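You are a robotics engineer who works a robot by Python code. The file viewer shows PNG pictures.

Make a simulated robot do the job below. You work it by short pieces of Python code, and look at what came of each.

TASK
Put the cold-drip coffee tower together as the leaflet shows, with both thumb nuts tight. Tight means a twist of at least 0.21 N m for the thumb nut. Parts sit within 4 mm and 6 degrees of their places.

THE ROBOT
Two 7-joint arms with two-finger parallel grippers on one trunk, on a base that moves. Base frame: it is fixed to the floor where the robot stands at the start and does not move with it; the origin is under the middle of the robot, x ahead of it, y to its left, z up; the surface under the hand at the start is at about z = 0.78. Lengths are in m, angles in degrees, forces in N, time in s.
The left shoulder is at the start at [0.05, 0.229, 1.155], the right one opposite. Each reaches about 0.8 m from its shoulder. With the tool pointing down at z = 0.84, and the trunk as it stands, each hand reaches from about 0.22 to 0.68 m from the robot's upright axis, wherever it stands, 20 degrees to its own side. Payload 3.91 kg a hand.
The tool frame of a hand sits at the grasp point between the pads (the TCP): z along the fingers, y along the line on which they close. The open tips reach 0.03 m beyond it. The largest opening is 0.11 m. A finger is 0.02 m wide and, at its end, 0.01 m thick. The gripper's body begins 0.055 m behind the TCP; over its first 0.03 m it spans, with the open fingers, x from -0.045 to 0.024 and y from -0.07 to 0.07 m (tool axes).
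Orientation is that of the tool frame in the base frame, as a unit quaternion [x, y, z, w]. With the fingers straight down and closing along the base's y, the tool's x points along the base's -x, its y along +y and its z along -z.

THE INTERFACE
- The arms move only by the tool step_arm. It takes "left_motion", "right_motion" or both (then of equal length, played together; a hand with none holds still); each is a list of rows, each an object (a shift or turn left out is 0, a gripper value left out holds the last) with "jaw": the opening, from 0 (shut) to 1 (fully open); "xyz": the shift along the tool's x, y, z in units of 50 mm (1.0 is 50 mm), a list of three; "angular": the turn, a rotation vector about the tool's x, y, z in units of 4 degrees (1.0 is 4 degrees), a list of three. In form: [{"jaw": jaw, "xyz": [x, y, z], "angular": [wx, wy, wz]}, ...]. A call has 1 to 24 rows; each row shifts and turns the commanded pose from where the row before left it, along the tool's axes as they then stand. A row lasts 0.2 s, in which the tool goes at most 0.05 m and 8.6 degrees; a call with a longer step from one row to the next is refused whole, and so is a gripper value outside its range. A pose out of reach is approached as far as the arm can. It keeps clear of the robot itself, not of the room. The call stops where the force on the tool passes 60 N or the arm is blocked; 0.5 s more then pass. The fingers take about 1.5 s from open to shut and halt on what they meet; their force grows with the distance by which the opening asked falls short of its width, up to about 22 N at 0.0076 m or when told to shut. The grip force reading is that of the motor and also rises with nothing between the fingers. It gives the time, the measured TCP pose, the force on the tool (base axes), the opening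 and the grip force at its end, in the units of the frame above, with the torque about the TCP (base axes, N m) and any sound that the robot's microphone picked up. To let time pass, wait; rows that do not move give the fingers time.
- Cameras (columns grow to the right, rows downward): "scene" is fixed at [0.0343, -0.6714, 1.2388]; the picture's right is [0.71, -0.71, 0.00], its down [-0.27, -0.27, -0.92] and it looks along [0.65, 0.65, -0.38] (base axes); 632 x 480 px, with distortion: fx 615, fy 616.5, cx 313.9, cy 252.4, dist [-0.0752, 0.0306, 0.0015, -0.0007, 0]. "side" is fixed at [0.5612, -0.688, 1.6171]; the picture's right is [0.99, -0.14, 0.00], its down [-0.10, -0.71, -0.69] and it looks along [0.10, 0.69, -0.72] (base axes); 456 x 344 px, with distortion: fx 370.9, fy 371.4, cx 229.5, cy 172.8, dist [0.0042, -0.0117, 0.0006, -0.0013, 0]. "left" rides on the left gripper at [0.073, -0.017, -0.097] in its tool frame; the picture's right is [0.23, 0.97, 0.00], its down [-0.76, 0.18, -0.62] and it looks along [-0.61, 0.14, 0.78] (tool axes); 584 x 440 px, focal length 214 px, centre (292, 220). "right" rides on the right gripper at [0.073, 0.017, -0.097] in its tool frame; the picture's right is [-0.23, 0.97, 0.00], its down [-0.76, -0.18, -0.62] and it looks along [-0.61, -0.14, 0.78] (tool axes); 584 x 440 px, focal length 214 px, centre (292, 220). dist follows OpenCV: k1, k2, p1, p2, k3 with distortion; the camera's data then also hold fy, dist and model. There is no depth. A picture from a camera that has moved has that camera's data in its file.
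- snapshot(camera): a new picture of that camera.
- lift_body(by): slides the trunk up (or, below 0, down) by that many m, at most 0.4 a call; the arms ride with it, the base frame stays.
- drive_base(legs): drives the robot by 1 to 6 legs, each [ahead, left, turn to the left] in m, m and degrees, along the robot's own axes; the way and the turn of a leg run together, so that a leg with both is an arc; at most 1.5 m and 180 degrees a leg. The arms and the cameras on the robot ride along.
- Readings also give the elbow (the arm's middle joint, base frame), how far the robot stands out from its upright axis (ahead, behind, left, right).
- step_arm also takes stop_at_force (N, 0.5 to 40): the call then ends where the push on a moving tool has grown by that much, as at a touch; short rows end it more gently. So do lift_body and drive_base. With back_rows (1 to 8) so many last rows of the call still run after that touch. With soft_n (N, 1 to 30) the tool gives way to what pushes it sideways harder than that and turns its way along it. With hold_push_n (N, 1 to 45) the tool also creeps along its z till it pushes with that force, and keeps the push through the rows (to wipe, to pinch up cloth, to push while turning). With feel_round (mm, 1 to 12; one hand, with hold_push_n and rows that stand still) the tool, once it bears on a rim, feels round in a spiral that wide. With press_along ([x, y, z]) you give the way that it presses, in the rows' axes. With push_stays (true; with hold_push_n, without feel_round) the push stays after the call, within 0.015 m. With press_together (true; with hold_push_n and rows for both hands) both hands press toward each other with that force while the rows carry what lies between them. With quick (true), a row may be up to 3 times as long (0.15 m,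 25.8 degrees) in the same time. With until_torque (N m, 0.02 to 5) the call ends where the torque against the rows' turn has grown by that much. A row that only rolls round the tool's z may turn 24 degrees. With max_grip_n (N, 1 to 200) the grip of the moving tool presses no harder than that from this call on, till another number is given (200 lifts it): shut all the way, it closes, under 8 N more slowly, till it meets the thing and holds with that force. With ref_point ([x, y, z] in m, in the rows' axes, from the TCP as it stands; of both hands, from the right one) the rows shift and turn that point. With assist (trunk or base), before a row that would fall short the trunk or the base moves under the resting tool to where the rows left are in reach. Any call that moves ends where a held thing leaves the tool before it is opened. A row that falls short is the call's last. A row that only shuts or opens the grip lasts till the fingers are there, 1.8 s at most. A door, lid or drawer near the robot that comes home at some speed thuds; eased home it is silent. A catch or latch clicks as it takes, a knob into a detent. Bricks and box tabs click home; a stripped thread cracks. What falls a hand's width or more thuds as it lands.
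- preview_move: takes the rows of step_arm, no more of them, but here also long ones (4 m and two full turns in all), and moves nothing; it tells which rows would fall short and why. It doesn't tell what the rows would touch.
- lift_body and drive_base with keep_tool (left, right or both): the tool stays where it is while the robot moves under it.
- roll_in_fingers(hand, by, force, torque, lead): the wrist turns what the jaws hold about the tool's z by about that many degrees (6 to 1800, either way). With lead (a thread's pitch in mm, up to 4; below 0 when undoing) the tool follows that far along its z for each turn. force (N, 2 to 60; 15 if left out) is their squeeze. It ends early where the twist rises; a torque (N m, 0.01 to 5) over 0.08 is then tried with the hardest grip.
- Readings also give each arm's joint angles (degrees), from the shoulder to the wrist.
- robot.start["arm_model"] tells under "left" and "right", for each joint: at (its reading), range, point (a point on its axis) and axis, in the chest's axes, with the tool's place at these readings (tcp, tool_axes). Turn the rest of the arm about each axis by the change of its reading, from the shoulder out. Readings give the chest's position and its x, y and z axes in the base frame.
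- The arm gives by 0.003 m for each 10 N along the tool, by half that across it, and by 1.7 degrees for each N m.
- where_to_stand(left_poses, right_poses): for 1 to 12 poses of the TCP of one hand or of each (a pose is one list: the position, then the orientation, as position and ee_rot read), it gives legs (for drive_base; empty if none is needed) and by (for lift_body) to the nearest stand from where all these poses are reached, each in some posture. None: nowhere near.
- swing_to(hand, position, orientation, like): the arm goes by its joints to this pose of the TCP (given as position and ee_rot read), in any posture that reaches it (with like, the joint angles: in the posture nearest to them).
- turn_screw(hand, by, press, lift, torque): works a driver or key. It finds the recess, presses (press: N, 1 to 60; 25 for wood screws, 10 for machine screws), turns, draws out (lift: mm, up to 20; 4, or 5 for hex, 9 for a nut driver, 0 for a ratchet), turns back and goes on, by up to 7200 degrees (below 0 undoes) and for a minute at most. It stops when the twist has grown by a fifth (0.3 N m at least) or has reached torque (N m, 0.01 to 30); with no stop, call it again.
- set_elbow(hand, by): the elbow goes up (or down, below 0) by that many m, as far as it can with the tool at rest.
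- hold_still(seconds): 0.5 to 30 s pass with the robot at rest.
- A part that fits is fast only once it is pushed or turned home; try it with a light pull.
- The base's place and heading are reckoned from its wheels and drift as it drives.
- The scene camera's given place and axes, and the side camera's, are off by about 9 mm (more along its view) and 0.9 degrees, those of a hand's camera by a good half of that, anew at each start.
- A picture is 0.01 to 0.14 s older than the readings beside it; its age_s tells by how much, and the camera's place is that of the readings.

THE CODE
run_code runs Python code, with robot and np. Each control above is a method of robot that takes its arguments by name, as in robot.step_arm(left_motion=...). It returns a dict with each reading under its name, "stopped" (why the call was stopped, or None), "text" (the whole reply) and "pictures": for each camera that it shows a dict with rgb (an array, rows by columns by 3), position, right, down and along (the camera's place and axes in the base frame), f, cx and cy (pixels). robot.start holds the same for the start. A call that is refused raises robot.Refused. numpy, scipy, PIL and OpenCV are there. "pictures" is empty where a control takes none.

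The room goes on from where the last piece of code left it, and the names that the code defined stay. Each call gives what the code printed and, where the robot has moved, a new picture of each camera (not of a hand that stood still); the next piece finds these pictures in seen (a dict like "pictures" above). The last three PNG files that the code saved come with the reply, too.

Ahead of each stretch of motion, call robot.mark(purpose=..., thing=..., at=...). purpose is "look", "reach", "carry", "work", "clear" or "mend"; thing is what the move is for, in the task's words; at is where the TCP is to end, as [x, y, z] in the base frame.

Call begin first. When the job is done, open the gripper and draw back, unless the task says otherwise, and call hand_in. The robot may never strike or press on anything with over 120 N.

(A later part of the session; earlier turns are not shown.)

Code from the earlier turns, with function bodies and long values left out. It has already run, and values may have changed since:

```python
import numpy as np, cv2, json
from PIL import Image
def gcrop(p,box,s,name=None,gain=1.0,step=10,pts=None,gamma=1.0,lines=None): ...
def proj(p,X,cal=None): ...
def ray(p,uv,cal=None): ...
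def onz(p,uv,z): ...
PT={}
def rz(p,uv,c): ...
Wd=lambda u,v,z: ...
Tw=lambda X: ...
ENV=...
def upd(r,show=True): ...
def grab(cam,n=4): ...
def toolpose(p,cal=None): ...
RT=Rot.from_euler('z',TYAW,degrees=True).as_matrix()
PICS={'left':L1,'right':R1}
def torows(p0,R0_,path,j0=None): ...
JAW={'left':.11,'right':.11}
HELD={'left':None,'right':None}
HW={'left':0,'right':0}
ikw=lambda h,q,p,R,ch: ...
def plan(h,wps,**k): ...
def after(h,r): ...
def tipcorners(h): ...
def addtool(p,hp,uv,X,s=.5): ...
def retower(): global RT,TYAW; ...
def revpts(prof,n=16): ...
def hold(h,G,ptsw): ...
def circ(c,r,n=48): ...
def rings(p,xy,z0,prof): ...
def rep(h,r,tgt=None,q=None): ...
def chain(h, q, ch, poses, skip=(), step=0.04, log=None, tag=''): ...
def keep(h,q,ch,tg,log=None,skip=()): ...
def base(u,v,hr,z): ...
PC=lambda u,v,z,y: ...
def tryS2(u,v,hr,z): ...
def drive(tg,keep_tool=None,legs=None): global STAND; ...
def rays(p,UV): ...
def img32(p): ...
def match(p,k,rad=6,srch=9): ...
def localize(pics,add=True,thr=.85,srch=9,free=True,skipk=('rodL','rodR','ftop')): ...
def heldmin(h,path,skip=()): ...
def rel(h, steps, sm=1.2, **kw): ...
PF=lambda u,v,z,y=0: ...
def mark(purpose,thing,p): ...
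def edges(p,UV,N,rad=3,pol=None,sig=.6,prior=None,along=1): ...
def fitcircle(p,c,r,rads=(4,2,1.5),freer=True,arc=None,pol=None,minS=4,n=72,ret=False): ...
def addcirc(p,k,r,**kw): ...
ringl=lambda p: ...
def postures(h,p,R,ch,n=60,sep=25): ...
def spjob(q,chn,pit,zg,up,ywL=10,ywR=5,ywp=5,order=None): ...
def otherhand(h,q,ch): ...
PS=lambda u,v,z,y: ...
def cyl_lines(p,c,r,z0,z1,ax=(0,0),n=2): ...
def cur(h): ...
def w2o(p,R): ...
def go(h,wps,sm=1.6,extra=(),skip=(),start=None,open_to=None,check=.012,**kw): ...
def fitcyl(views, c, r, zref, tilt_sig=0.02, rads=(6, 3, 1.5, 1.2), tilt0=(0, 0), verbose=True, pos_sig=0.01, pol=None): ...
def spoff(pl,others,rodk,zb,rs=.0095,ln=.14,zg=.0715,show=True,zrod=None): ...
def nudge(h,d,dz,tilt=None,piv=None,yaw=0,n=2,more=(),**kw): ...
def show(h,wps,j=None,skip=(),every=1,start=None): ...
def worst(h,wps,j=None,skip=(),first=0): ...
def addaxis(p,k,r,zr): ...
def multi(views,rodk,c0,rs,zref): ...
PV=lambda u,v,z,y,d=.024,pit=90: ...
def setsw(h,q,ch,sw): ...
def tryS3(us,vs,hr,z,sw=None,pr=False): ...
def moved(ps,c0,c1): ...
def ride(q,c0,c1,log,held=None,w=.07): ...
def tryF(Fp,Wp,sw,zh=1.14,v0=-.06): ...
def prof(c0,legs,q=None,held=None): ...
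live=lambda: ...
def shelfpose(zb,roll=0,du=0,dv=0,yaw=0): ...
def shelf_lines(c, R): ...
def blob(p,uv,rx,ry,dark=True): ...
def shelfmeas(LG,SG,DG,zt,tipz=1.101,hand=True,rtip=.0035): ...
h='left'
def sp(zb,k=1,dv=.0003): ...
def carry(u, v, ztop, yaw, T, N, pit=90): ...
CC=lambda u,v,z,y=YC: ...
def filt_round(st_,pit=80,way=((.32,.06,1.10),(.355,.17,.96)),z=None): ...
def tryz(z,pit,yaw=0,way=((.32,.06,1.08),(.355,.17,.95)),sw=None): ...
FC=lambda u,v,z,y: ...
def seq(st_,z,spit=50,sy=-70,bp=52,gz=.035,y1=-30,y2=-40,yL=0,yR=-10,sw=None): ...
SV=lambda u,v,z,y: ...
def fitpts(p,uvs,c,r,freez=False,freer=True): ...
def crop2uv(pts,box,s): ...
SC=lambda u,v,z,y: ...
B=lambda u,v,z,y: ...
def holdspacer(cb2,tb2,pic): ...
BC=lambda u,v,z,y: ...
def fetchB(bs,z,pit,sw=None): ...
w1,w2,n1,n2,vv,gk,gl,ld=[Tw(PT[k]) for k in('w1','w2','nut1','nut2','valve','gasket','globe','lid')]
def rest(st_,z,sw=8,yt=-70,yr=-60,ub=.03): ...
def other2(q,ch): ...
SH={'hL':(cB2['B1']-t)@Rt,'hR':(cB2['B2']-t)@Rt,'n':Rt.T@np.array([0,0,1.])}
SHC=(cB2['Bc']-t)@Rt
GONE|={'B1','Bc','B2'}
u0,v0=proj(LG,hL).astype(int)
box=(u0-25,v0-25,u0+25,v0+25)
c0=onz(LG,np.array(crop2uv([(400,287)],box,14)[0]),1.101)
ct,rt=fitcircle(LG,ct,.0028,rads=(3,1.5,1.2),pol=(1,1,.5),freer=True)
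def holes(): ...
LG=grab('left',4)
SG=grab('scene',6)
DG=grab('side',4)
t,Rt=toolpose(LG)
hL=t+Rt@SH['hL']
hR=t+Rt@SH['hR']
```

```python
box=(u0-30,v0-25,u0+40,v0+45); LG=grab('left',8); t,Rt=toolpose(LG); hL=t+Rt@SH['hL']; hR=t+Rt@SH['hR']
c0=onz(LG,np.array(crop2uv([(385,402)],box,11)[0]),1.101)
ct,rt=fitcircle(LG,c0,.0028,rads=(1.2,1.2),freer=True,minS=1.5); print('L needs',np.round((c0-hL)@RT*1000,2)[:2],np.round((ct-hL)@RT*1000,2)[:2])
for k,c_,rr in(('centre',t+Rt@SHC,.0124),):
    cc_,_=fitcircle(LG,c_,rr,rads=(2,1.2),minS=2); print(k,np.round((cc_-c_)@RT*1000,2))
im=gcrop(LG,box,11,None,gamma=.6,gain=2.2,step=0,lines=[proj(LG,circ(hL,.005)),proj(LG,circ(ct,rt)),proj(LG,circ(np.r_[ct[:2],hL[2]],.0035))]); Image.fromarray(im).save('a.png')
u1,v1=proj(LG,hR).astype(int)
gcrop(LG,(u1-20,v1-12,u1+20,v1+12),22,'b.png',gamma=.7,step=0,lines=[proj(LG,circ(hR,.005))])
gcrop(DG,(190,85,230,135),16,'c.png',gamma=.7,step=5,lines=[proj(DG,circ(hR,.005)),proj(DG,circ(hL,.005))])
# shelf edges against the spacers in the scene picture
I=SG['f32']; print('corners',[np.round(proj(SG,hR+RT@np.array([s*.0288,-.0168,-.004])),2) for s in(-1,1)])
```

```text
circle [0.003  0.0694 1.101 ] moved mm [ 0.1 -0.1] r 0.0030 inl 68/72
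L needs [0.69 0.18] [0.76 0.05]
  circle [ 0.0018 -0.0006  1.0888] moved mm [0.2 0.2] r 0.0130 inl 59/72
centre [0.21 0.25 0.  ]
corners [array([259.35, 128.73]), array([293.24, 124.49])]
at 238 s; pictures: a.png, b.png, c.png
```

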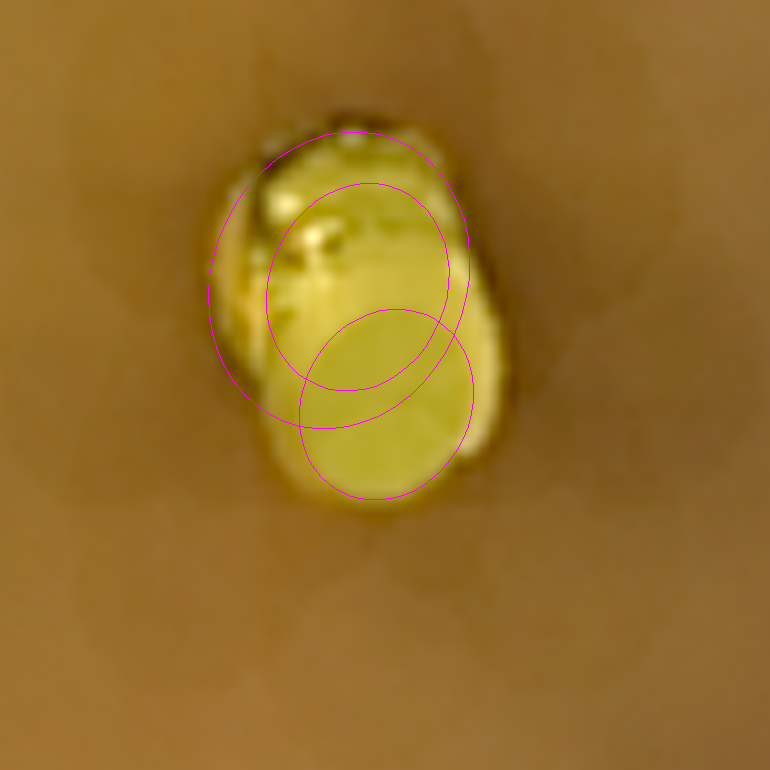

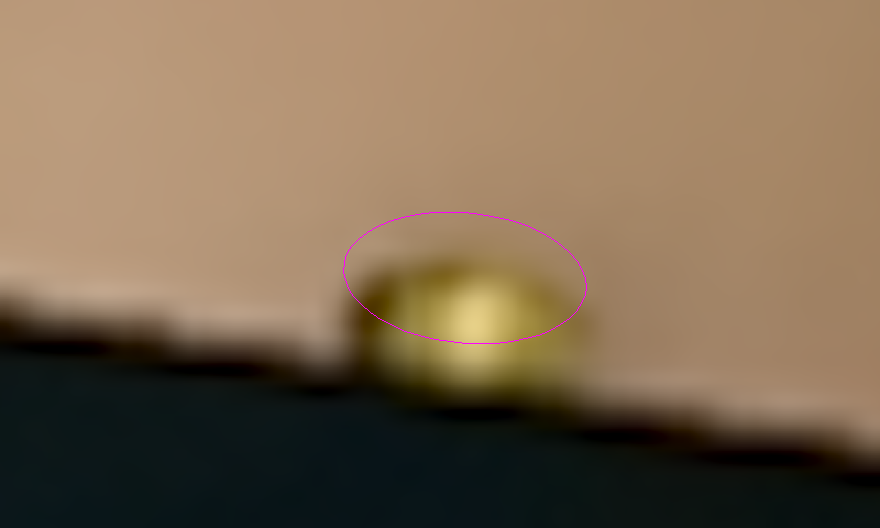

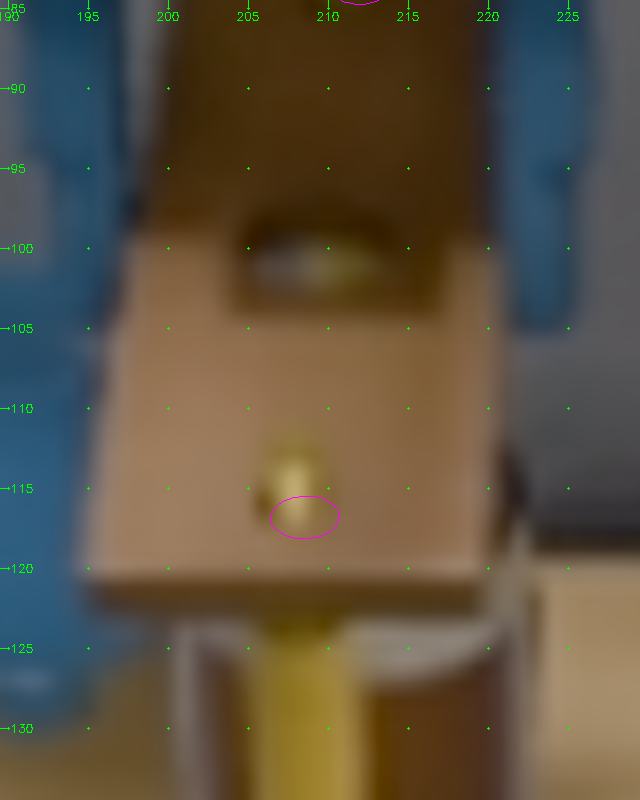

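```python
r=rel(h,[(.0008,0,.0002,.001),(0,0,-.012,.004)],sm=1.0,stop_at_force=5)
LG=grab('left',4); PICS[h]=LG; SG=grab('scene',6); DG=grab('side',4); t,Rt=toolpose(LG)
hL=t+Rt@SH['hL']; hR=t+Rt@SH['hR']; print(Tw(hL),Tw(hR))
gcrop(SG,(200,90,300,160),9,'b.png',gamma=.6,step=10);
```

```text
stopped: stopped in row 5 (left hand): the force on the tool changed by as much as was asked; the commanded pose now lies on the row's line, as far along as the tool got | t 240.1 | at [0.0021 0.0021 1.0995] miss [ 0.  -0.5  4. ] deg [ 0.87  0.02 -0.08]
 q [ 112.3   70.5 -108.2  100.3  105.2  -85.5  -52.4] sim [ 112.   71. -109.  100.  106.  -84.  -53.] sw 4 clear 0.059 partition chest z 1.2351
 F [-1.2 -0.3  1.8] T [0.11 0.02 0.08] w 0.057 gf 22.1 {'stops so far': 2, 'stopped in row 5 (left hand)': "the force on the tool changed by as much as was asked; the commanded pose now lies on the row's line, as far along as the tool got"}
[0.0028 0.0694 1.0808] [ 0.0017 -0.0711  1.08  ]
at 240 s; pictures: scene, left, side, b.png
```

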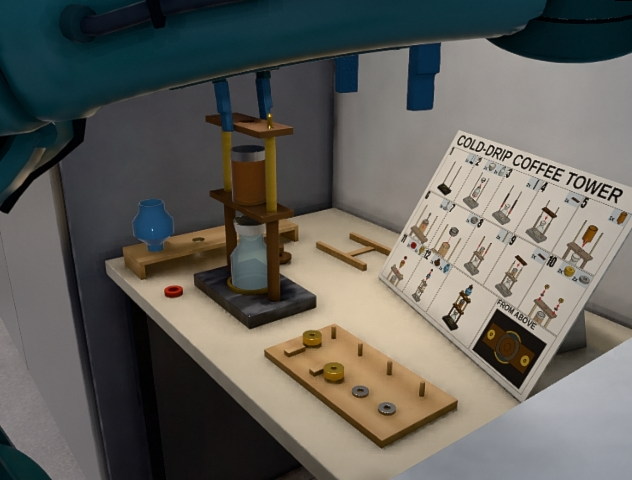

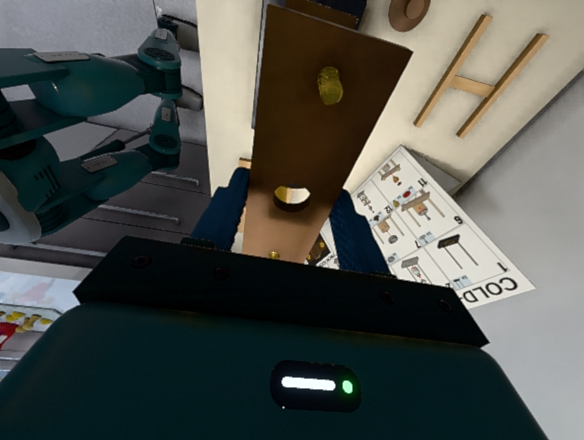

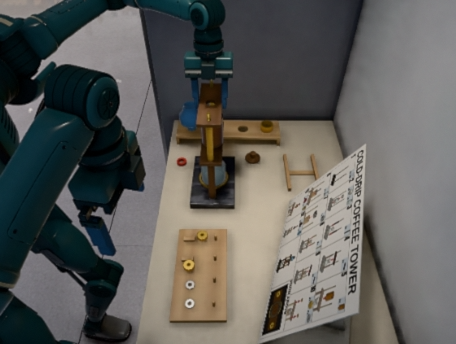

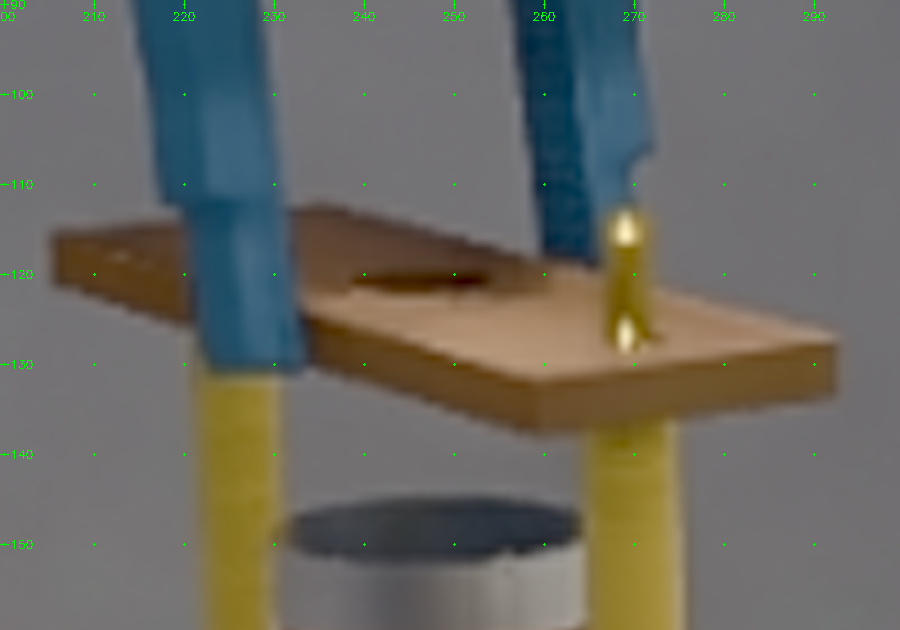

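```python
SG=grab('scene',10); LG=grab('left',8); t,Rt=toolpose(LG)
for nm,uv,c in(('L near corner top',(205.3,115.3),Wd(-.0288,.087,0)),('L near corner bottom',(205.5,121),Wd(-.0288,.087,0)),('R near corner top',(259,131.7),Wd(-.0288,-.087,0)),('R near bottom',(259.3,138),Wd(-.0288,-.087,0)),('R far top',(292.5,127.3),Wd(.0288,-.087,0))): print(nm,rz(SG,np.array(uv),c))
gcrop(SG,(200,105,245,135),20,'b.png',gamma=.6,step=5,lines=[proj(SG,L) for L in shelf_lines(Wd(0,0,1.0805),RT@np.array([[0,1,0],[-1,0,0],[0,0,1.]]).T)]);
hL=t+Rt@SH['hL']
ct,rt=fitcircle(LG,ct,.0029,rads=(2,1.2,1.2),freer=True,minS=1.5)
im=gcrop(LG,box,11,None,gamma=.6,gain=2.2,step=0,lines=[proj(LG,circ(hL,.005)),proj(LG,circ(ct,rt))]); Image.fromarray(im).save('a.png')
print(np.round((ct-hL)@RT*1000,2))
# corners of the left end in the hand camera
for uv in((267,4),(411,51)): print(uv)
gcrop(LG,(250,0,430,70),5,'c.png',gamma=.7,step=10,lines=[proj(LG,(np.array([[.087,-.0288,0],[.087,.0288,0]])@np.array([(SH['hL']-SH['hR'])/.1405,np.cross(SH['n'],SH['hL']-SH['hR'])/.1405,SH['n']])+SHC)@Rt.T+t)]);
```

```text
L near corner top [0.0019 1.0809]
L near corner bottom [0.0017 1.0716]
R near corner top [0.0009 1.0811]
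R near bottom [0.0011 1.0721]
R far top [0.0004 1.0812]
  circle [0.0023 0.0694 1.101 ] moved mm [-0.7  0. ] r 0.0031 inl 37/72
[-0.49  0.02 20.22]
(267, 4)
(411, 51)
at 240 s; pictures: b.png, a.png, c.png
```

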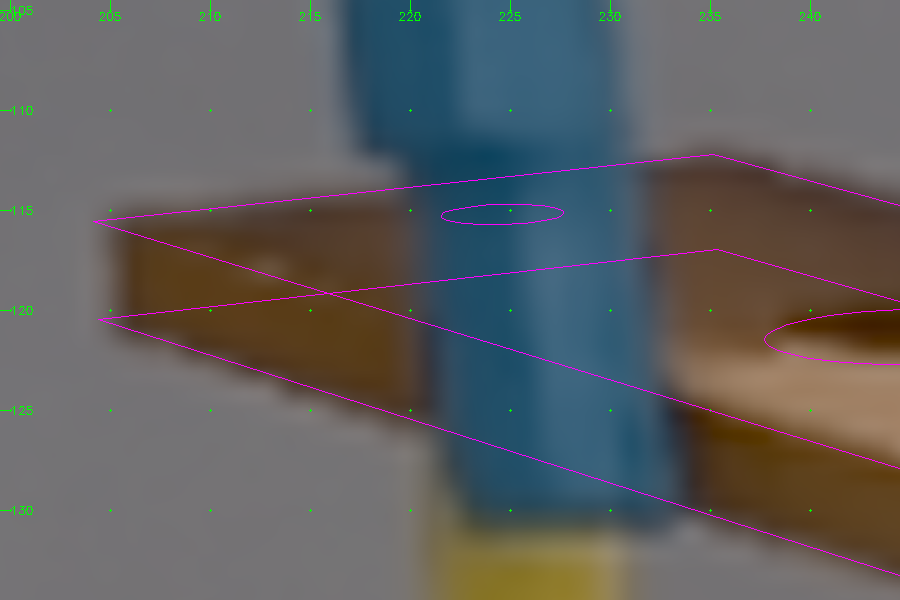

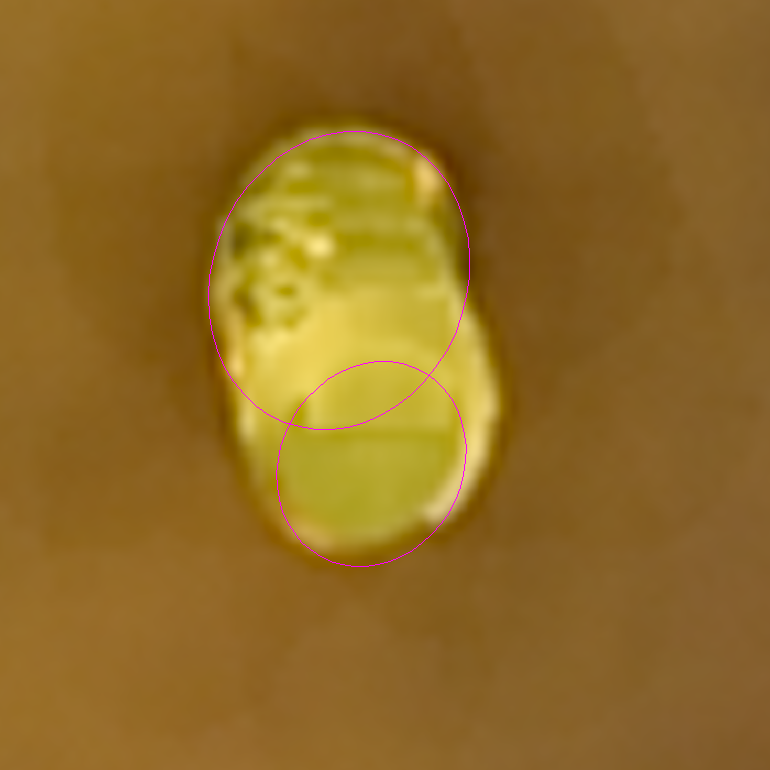

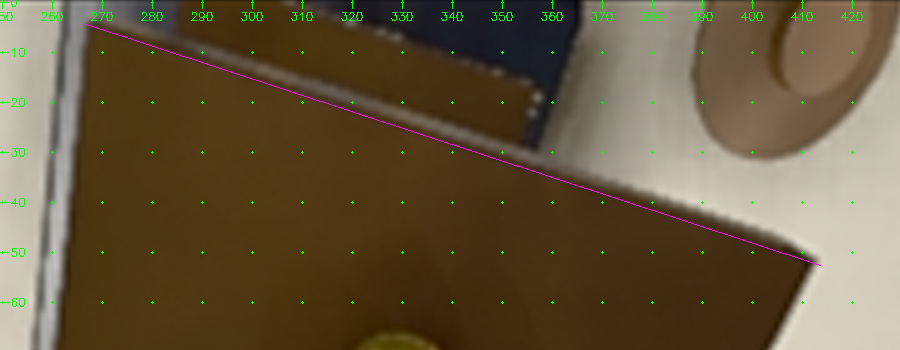

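```python
ENV['shelfB']=('b',(-.029,-.087,1.0715),(.029,.087,1.081))
RL=Wd(.0025,.0695,1.101); RR=Wd(.0018,-.0711,1.101)
p,R=cur(h); yt=-75
wps=[(p+[0,0,.03],R,None,.02),(*PV(0,-.03,1.128,-86,.03,84),None,.04),(*PV(-.015,-.17,1.12,-80,.03,88),.05,.045),(*PV(-.035,-.265,.95,yt,.03),.04,.045),(*PV(w1[0],w1[1]+.012,.85,yt,.03),.04,.04),(*PV(w1[0],w1[1],.822,yt,.03),.04,.02)]
w=worst(h,wps,j=.068,first=3)
if w['fing']>.012 and w['body']>.015 and w['other']>.035 and w['joint']>9 and w['arm']>.025:
    mark('reach','washer',PV(w1[0],w1[1],.7925,yt,.03)[0])
    r=go(h,wps,open_to=.068)
    LG=grab('left',6); PICS[h]=LG; SG=grab('scene',6); DG=grab('side',4)
    u0,v0=proj(LG,PT['w1']).astype(int); box=(u0-25,v0-25,u0+25,v0+25)
    gcrop(LG,box,16,'a.png',gamma=.9,step=0,lines=[proj(LG,circ(PT['w1'],.011))])
    gcrop(SG,(320,300,420,425),7,'b.png',gamma=.7,step=10)
```

```text
17 rows {'arm': (0.054, 'shelfB', 17), 'body': (0.062, 'rodL', 1), 'joint': (23.009, 'j6', 4), 'ik': (-0.0, '', 17), 'other': (0.049, '', 13), 'fing': (0.029, 'nut2', 17)} end q [  83    8 -118   77   89  -61    6]
stopped: None | t 244.4 | at [-0.0383 -0.3428  0.8533] miss [ 2.  -1.6  1.3] deg [-0.21  0.14  0.14]
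 q [  83.1    7.9 -117.    77.4   89.3  -61.1    5.7] sim [  83.    8. -118.   77.   89.  -61.    6.] sw 18 clear 0.052 shelfB chest z 1.2335
 F [-0.7 -0.1  0.1] T [-0.04  0.    0.04] w 0.04 gf 0.1 {'stops so far': 2}
at 244 s; pictures: scene, left, side, a.png, b.png
```

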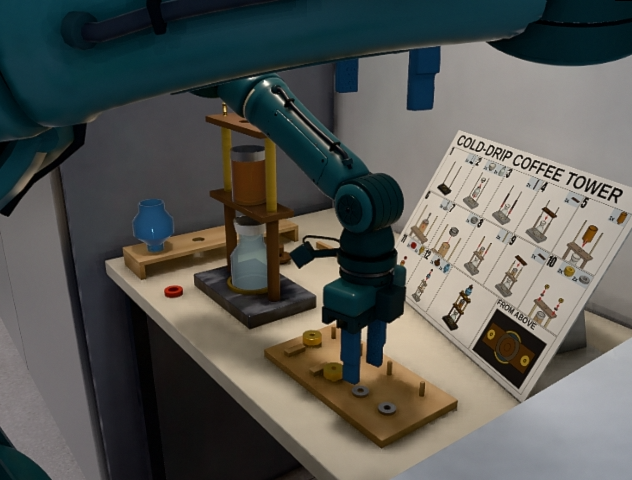

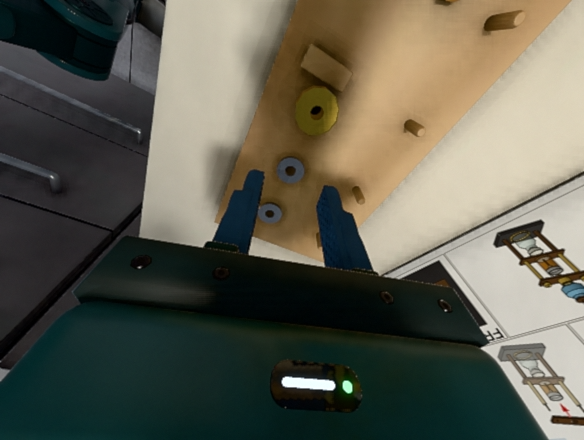

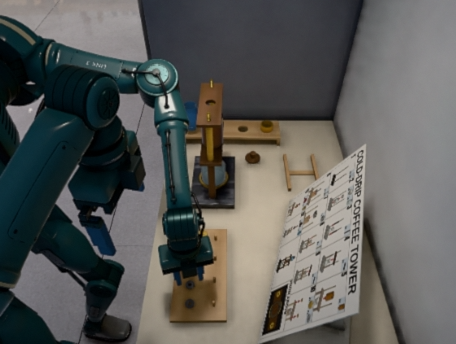

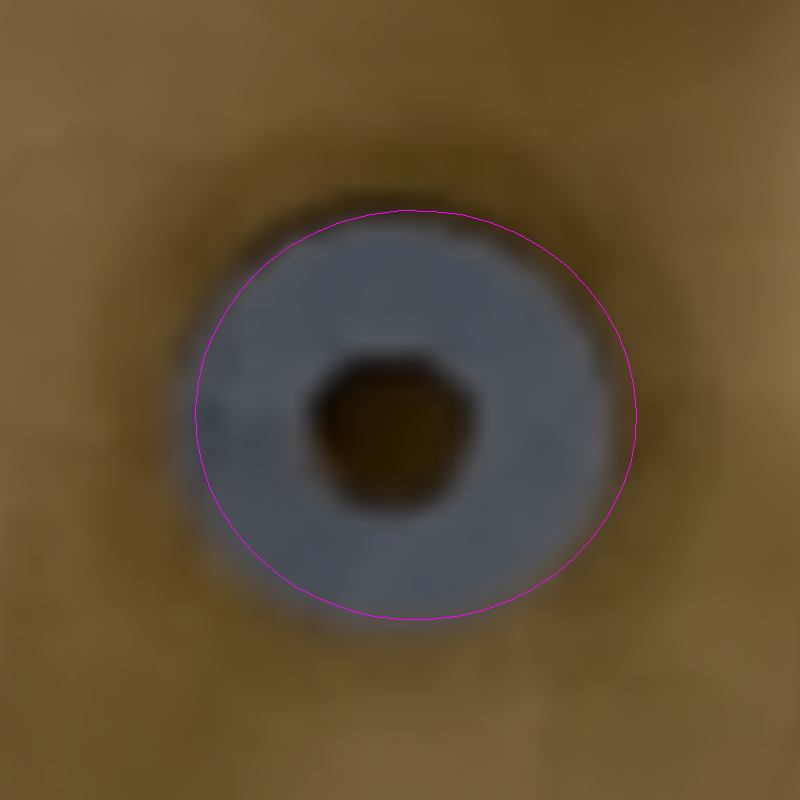

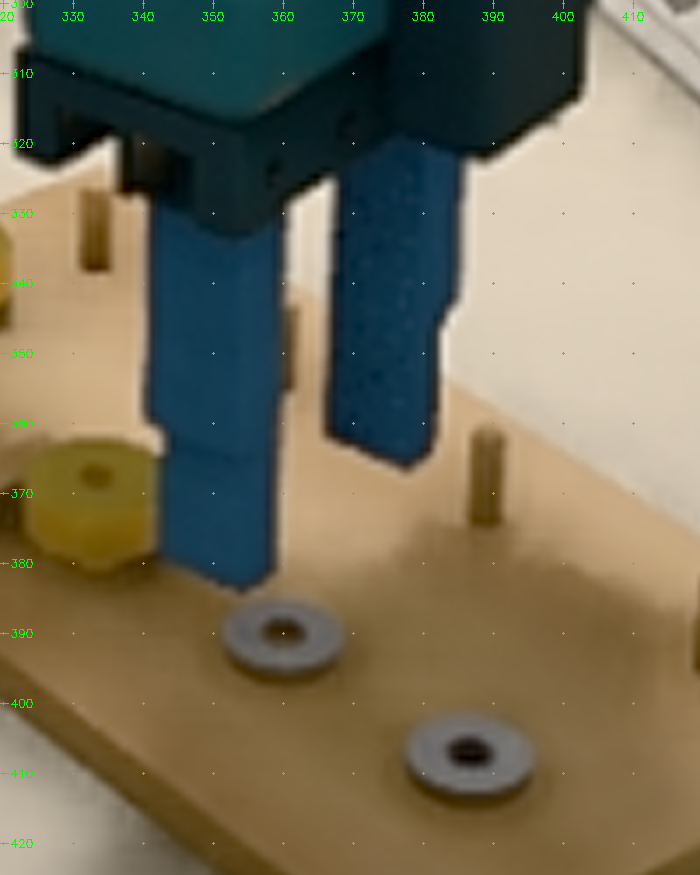

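```python
def washer(pic,c,z):
    c=np.r_[c[:2],z]; co,ro=fitcircle(pic,c,.011,rads=(3,1.5,1.2),pol=(.5,0,-1),minS=2); ci,ri=fitcircle(pic,co,.0044,rads=(1.5,1.2),pol=(.3,.6,1),minS=2)
    return co,ro,ci,ri
co,ro,ci,ri=washer(LG,PT['w1'],.7955)
t,Rt=toolpose(LG); p,R=cur(h); print('pic-cur',np.round((t-p)@RT*1000,2))
g=Tw(.5*(co+ci)+(p-t))
wps=[(*PV(g[0],g[1],.799,yt,.03),.033,.014)]
r=go(h,wps,sm=1.2)
print('tips',Tw(cur(h)[0])[2]-.03)
r=rel(h,[(0,0,-.012,.003)],sm=1.0,stop_at_force=2.5)
print('tips',Tw(cur(h)[0])[2]-.03)
LG=grab('left',6); PICS[h]=LG; SG=grab('scene',6); t,Rt=toolpose(LG)
co,ro,ci,ri=washer(LG,co,t[2]-.03+.003); print('tool',np.round((co-t)@Rt*1000,2),np.round((ci-t)@Rt*1000,2))
u0,v0=proj(LG,co).astype(int); box=(u0-45,v0-35,u0+45,v0+25)
gcrop(LG,box,10,'a.png',gamma=.8,step=0,lines=[proj(LG,circ(co,ro)),proj(LG,circ(ci,ri))])
gcrop(SG,(330,355,400,420),12,'b.png',gamma=.7,step=10);
```

```text
circle [-0.0409 -0.3425  0.7955] moved mm [-0.6 -1.3] r 0.0111 inl 72/72
  circle [-0.0409 -0.3425  0.7955] moved mm [-0.  0.] r 0.0042 inl 72/72
pic-cur [ 0.85 -1.24  0.99]
stopped: None | t 245.4 | at [-0.0408 -0.3413  0.8294] miss [ 0.9 -0.   0.4] deg [-0.16  0.25  0.11]
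 q [  80.2    7.1 -117.7   75.    87.7  -59.5    5.3] sim [  81.    7. -118.   75.   88.  -59.    6.] sw 18 clear 0.044 shelfB chest z 1.2335
 F [ 0.1 -0.5  0. ] T [-0.01 -0.    0.  ] w 0.033 gf 0.1 {'stops so far': 2}
tips 0.7991225900935438
stopped: stopped in row 5 (left hand): the force on the tool changed by as much as was asked; the commanded pose now lies on the row's line, as far along as the tool got | t 246.9 | at [-0.041  -0.3424  0.8221] miss [ 0.4 -1.1  5. ] deg [-0.18  0.15  0.12]
 q [  79.2    6.7 -117.8   73.9   87.2  -59.1    5. ] sim [  79.    6. -118.   73.   87.  -59.    5.] sw 18 clear 0.041 shelfB chest z 1.2334
 F [-0.5  0.3  0.9] T [ 0.04  0.02 -0.02] w 0.0329 gf 0.0 {'stops so far': 2, 'stopped in row 5 (left hand)': "the force on the tool changed by as much as was asked; the commanded pose now lies on the row's line, as far along as the tool got"}
tips 0.7921297628517672
  circle [-0.0403 -0.3422  0.7953] moved mm [0.5 0.3] r 0.0111 inl 71/72
  circle [-0.0403 -0.3422  0.7953] moved mm [0.1 0. ] r 0.0043 inl 72/72
tool [ 0.2  -0.01 27.  ] [ 0.19  0.06 27.  ]
at 247 s; pictures: scene, left, side, a.png, b.png
```

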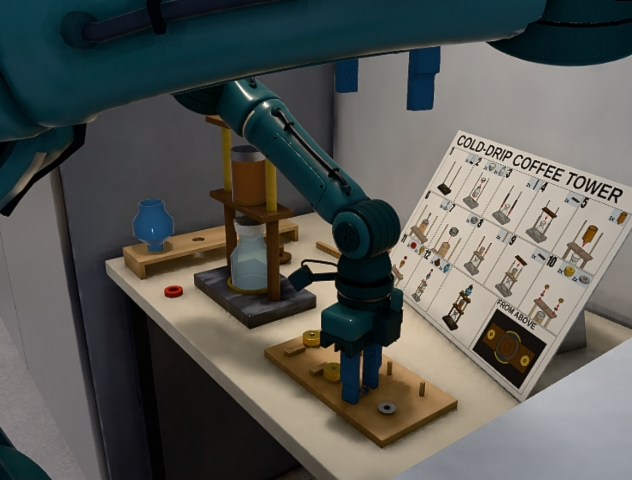

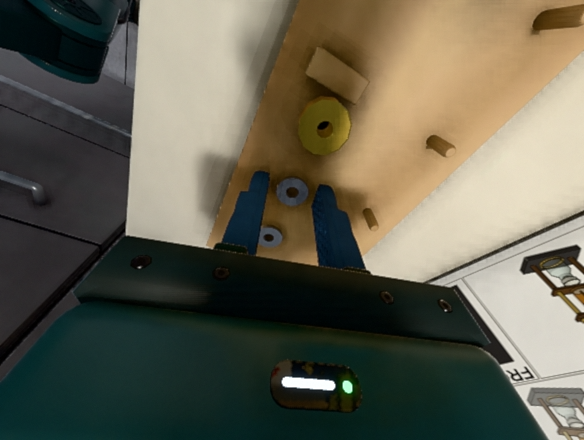

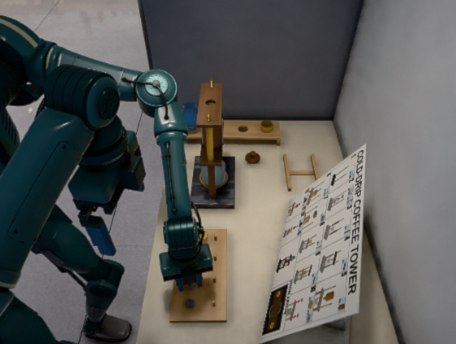

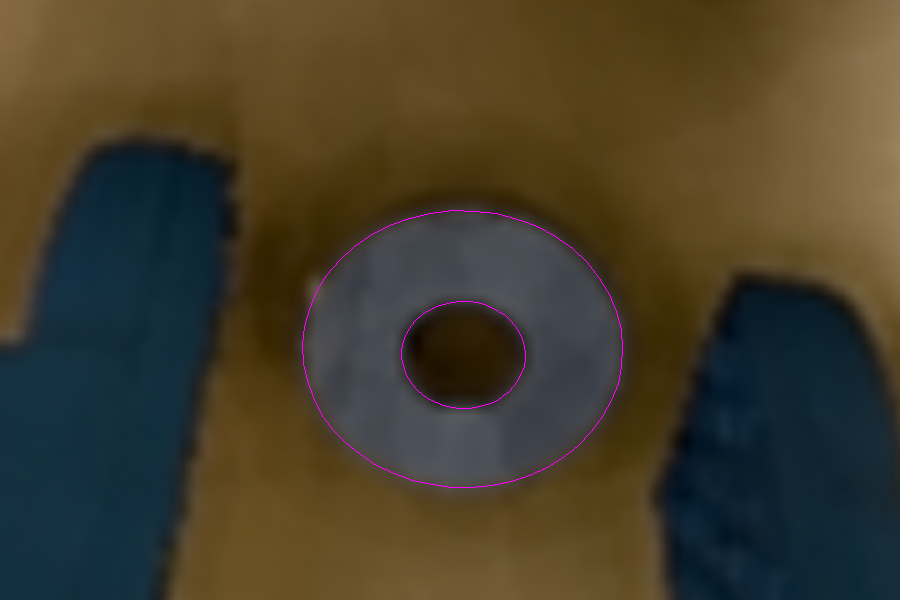

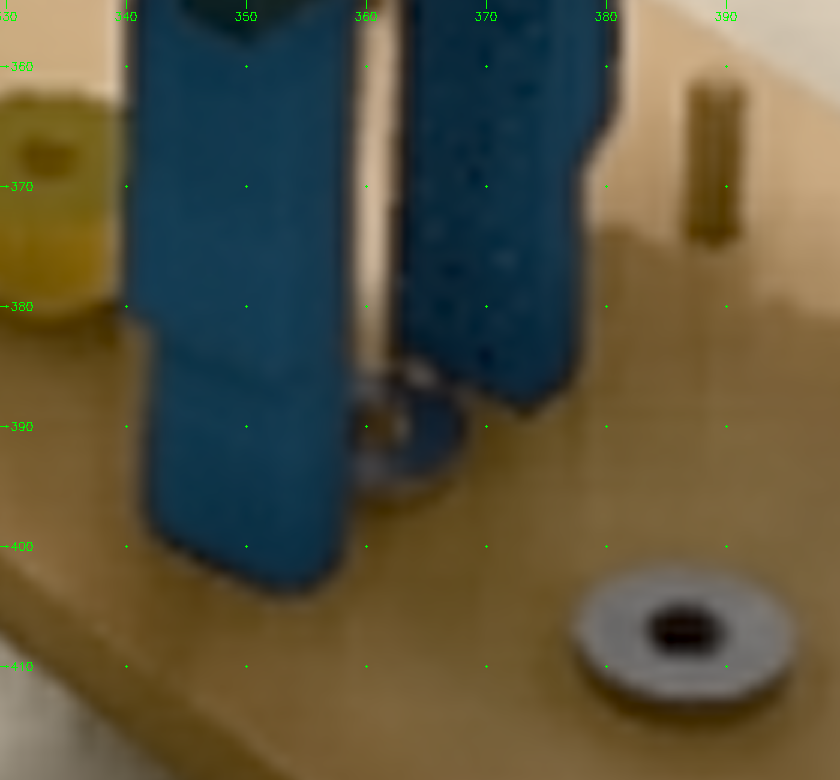

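```python
def closej(h,**kw):
    r=robot.step_arm(**{h+'_motion':[{'jaw':0.0}]},**kw); upd(r,False); JAW[h]=0; HW[h]=r[h+'_gripper_width']; rep(h,r); return r
r=closej(h,max_grip_n=15)
LG=grab('left',6); PICS[h]=LG; t,Rt=toolpose(LG)
co,ro,ci,ri=washer(LG,co,t[2]-.03+.003); WT=(.5*(co+ci)-t)@Rt; WN=Rt.T@np.array([0,0,1.]); print('tool',np.round(WT*1000,2),WN)
HELD[h]=(revpts([(.011,0),(.011,-.003)])+co-t)@Rt; GONE.add('w1')
WC=lambda u,v,z,y: carry(u,v,z,y,WT,WN,90)
rl=Tw(RL); yr=-75; p,R=cur(h)
wps=[(p+[0,0,.025],R,None,.015),(*WC(-.035,-.29,.90,yt),None,.04),(*WC(-.02,-.185,1.10,yt),None,.045),(*WC(0,-.09,1.13,yr),None,.045),(*WC(rl[0],rl[1]-.012,1.126,yr),None,.04),(*WC(rl[0],rl[1],1.1095,yr),None,.012)]
w=worst(h,wps,first=2)
gcrop(LG,box,10,'a.png',gamma=.8,step=0,lines=[proj(LG,circ(co,ro)),proj(LG,circ(ci,ri))]);
```

```text
stopped: None | t 247.6 | at [-0.041  -0.3424  0.8223]
 q [  79.2    6.7 -117.8   73.9   87.2  -59.1    5. ] sim None sw 18 clear 0.041 shelfB chest z 1.2335
 F [-0.3 -0.   0.6] T [-0.01  0.02  0.01] w 0.0208 gf 13.8 {'left_mean force': [-0.25, -0.11, 0.64], 'right_mean force': [-0.16, 0.13, 0.03], 'stops so far': 2}
  circle [-0.0405 -0.3422  0.7954] moved mm [-0.1 -0. ] r 0.0111 inl 43/72
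  circle [-0.0405 -0.3422  0.7954] moved mm [-0.1  0.1] r 0.0043 inl 64/72
tool [ 0.14 -0.19 27.  ] [-0.0045 -0.0057 -1.    ]
19 rows {'arm': (0.043, 'shelfB', 1), 'body': (0.074, 'nut2', 1), 'joint': (16.051, 'j6', 17), 'ik': (-0.0, '', 19), 'other': (0.058, '', 5), 'fing': (0.007, 'rodL', 19), 'held': (0.007, 'rodL', 19)} end q [ 120   72 -110   95  100  -98  -43]
at 248 s; pictures: scene, left, side, a.png
```

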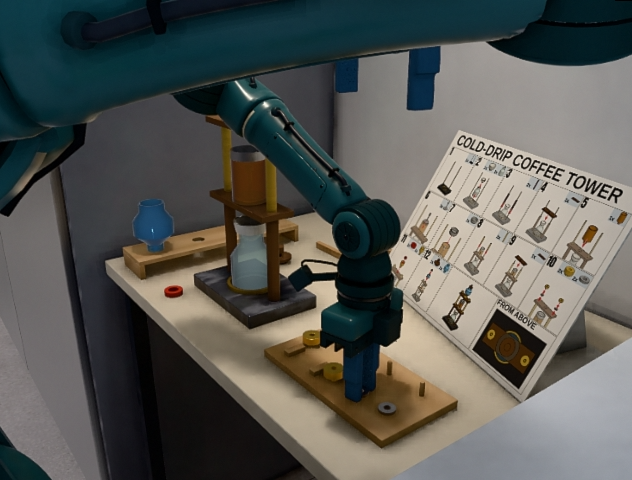

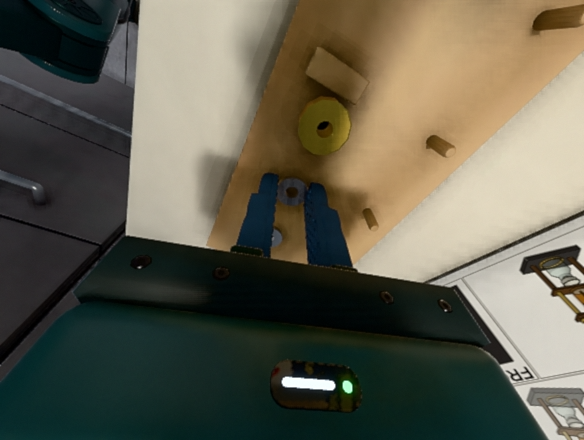

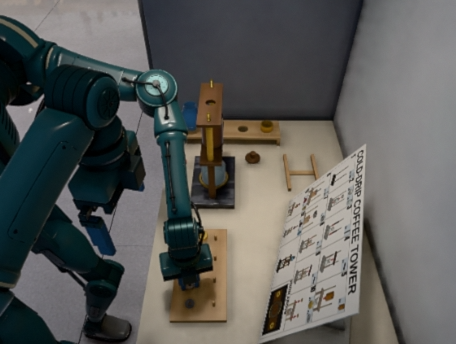

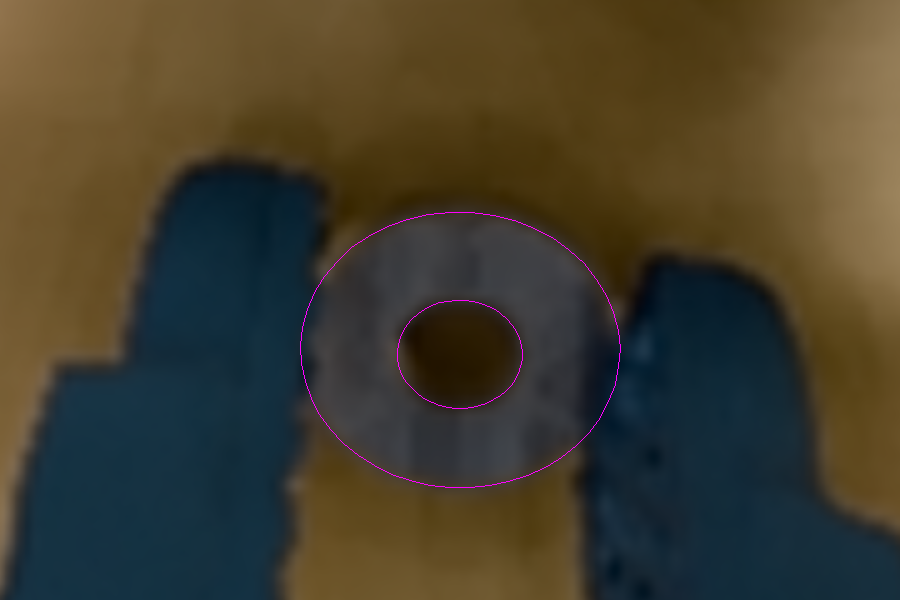

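```python
mark('carry','washer',WC(rl[0],rl[1],1.0845,yr)[0])
r=go(h,wps)
LG=grab('left',8); PICS[h]=LG; SG=grab('scene',8); DG=grab('side',8); t,Rt=toolpose(LG); wc=t+Rt@WT; print(Tw(wc))
u0,v0=proj(LG,wc).astype(int); box=(u0-35,v0-45,u0+35,v0+22)
gcrop(LG,box,12,'a.png',gamma=.7,step=0,lines=[proj(LG,circ(wc,.011)),proj(LG,circ(wc,.0044)),proj(LG,circ(RL,.003)),proj(LG,circ(np.r_[RL[:2],1.081],.005))])
gcrop(SG,(200,80,250,130),16,'b.png',gamma=.7,step=5);
gcrop(DG,(190,60,230,105),18,'c.png',gamma=.7,step=5);
```

```text
stopped: None | t 251.9 | at [0.0021 0.0696 1.1373] miss [-0.7 -0.   0.8] deg [ 0.11 -0.09  0.15]
 q [ 118.6   72.7 -108.5   95.8   99.4  -98.1  -43. ] sim [ 120.   72. -110.   95.  100.  -98.  -43.] sw 0 clear 0.054 partition chest z 1.2344
 F [ 0.7  0.8 -0.4] T [-0.    0.01  0.01] w 0.0207 gf 14.0 {'stops so far': 2}
[0.0024 0.0697 1.1106]
at 252 s; pictures: scene, left, side, a.png, b.png, c.png
```

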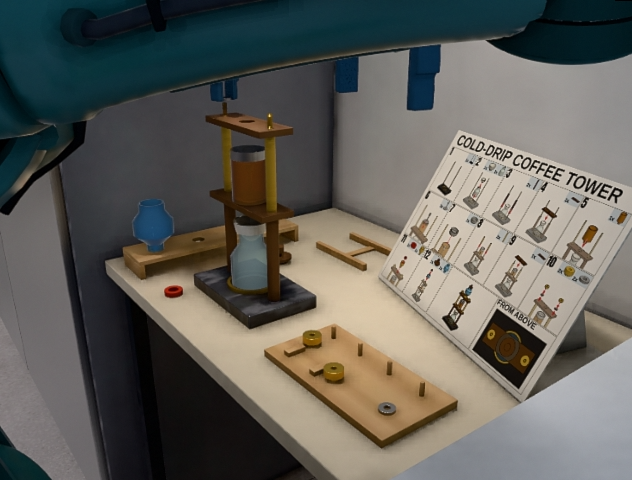

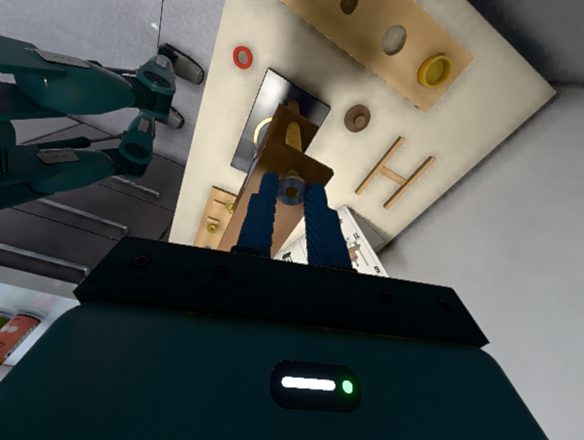

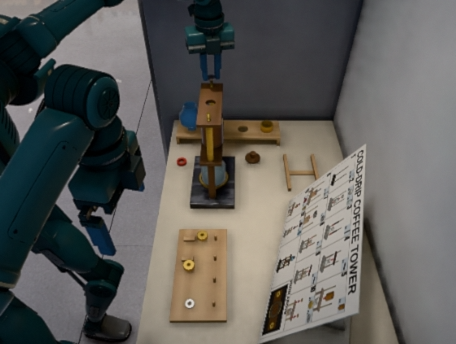

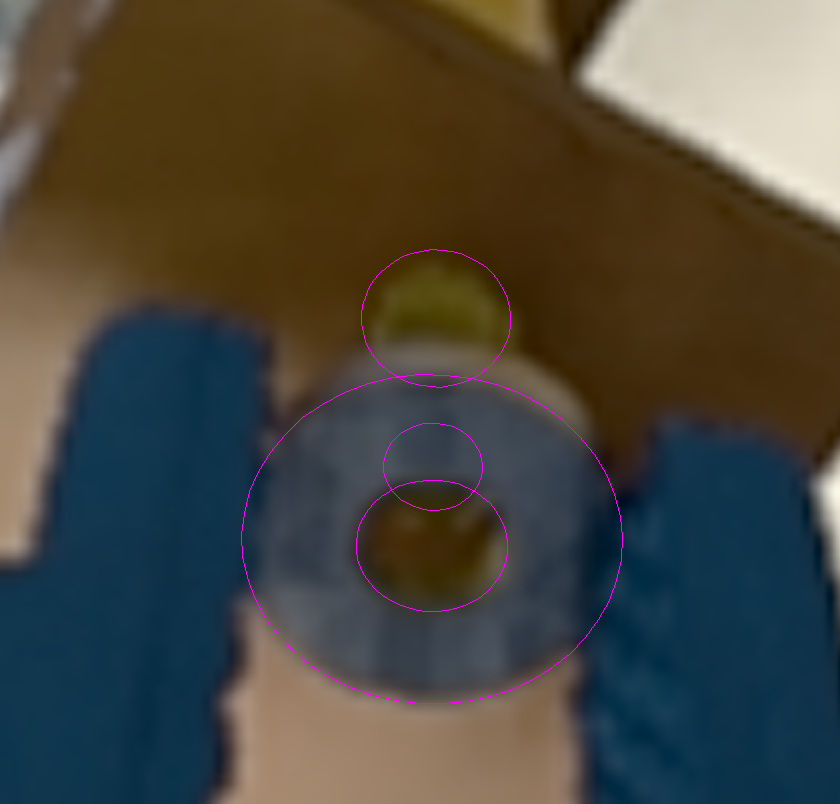

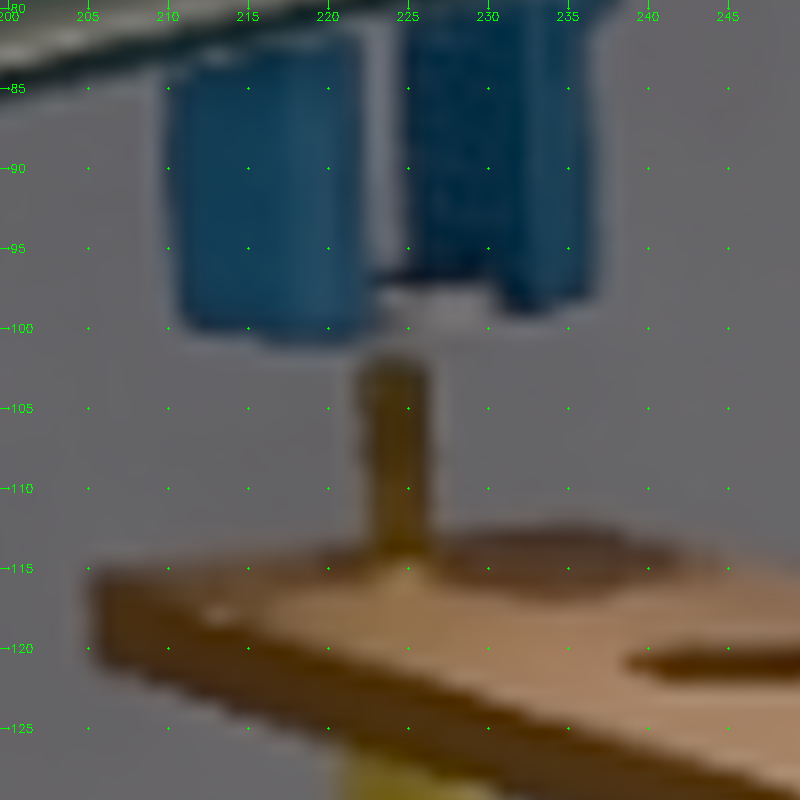

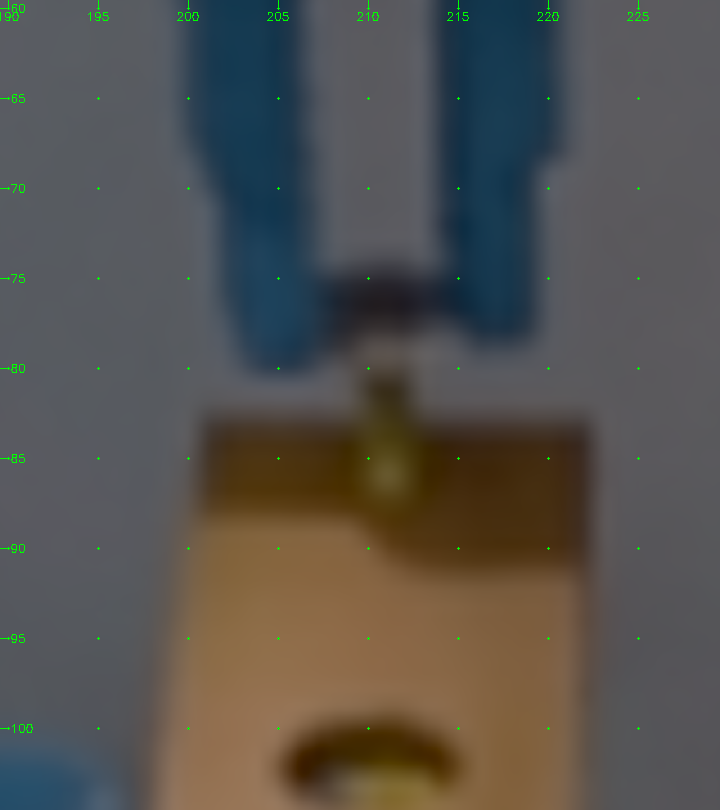

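```python
r=nudge(h,[-.0001,0],-.003,n=1,more=[(-.028,.004)],stop_at_force=3)
LG=grab('left',6); PICS[h]=LG; SG=grab('scene',6); t,Rt=toolpose(LG); wc=t+Rt@WT; print(Tw(wc))
gcrop(LG,(u0-35,v0-30,u0+35,v0+37),12,'a.png',gamma=.7,step=0,lines=[proj(LG,circ(wc,.011)),proj(LG,circ(RL,.003))])
gcrop(SG,(200,80,250,130),16,'b.png',gamma=.7,step=5);
```

```text
stopped: stopped in row 9 (left hand): the force on the tool changed by as much as was asked; the commanded pose now lies on the row's line, as far along as the tool got | t 254.2 | at [0.0019 0.0694 1.1128] miss [-0.5 -0.2  7. ] deg [ 0.05 -0.16  0.11]
 q [ 115.6   73.7 -108.9   97.2   97.9  -94.8  -42.8] sim [ 116.   73. -110.   97.   98.  -94.  -43.] sw 1 clear 0.052 partition chest z 1.2344
 F [-0.1  0.6  0.9] T [ 0.01 -0.01 -0.02] w 0.0208 gf 13.7 {'stops so far': 2, 'stopped in row 9 (left hand)': "the force on the tool changed by as much as was asked; the commanded pose now lies on the row's line, as far along as the tool got"}
[0.0024 0.0687 1.0867]
at 254 s; pictures: scene, left, side, a.png, b.png
```

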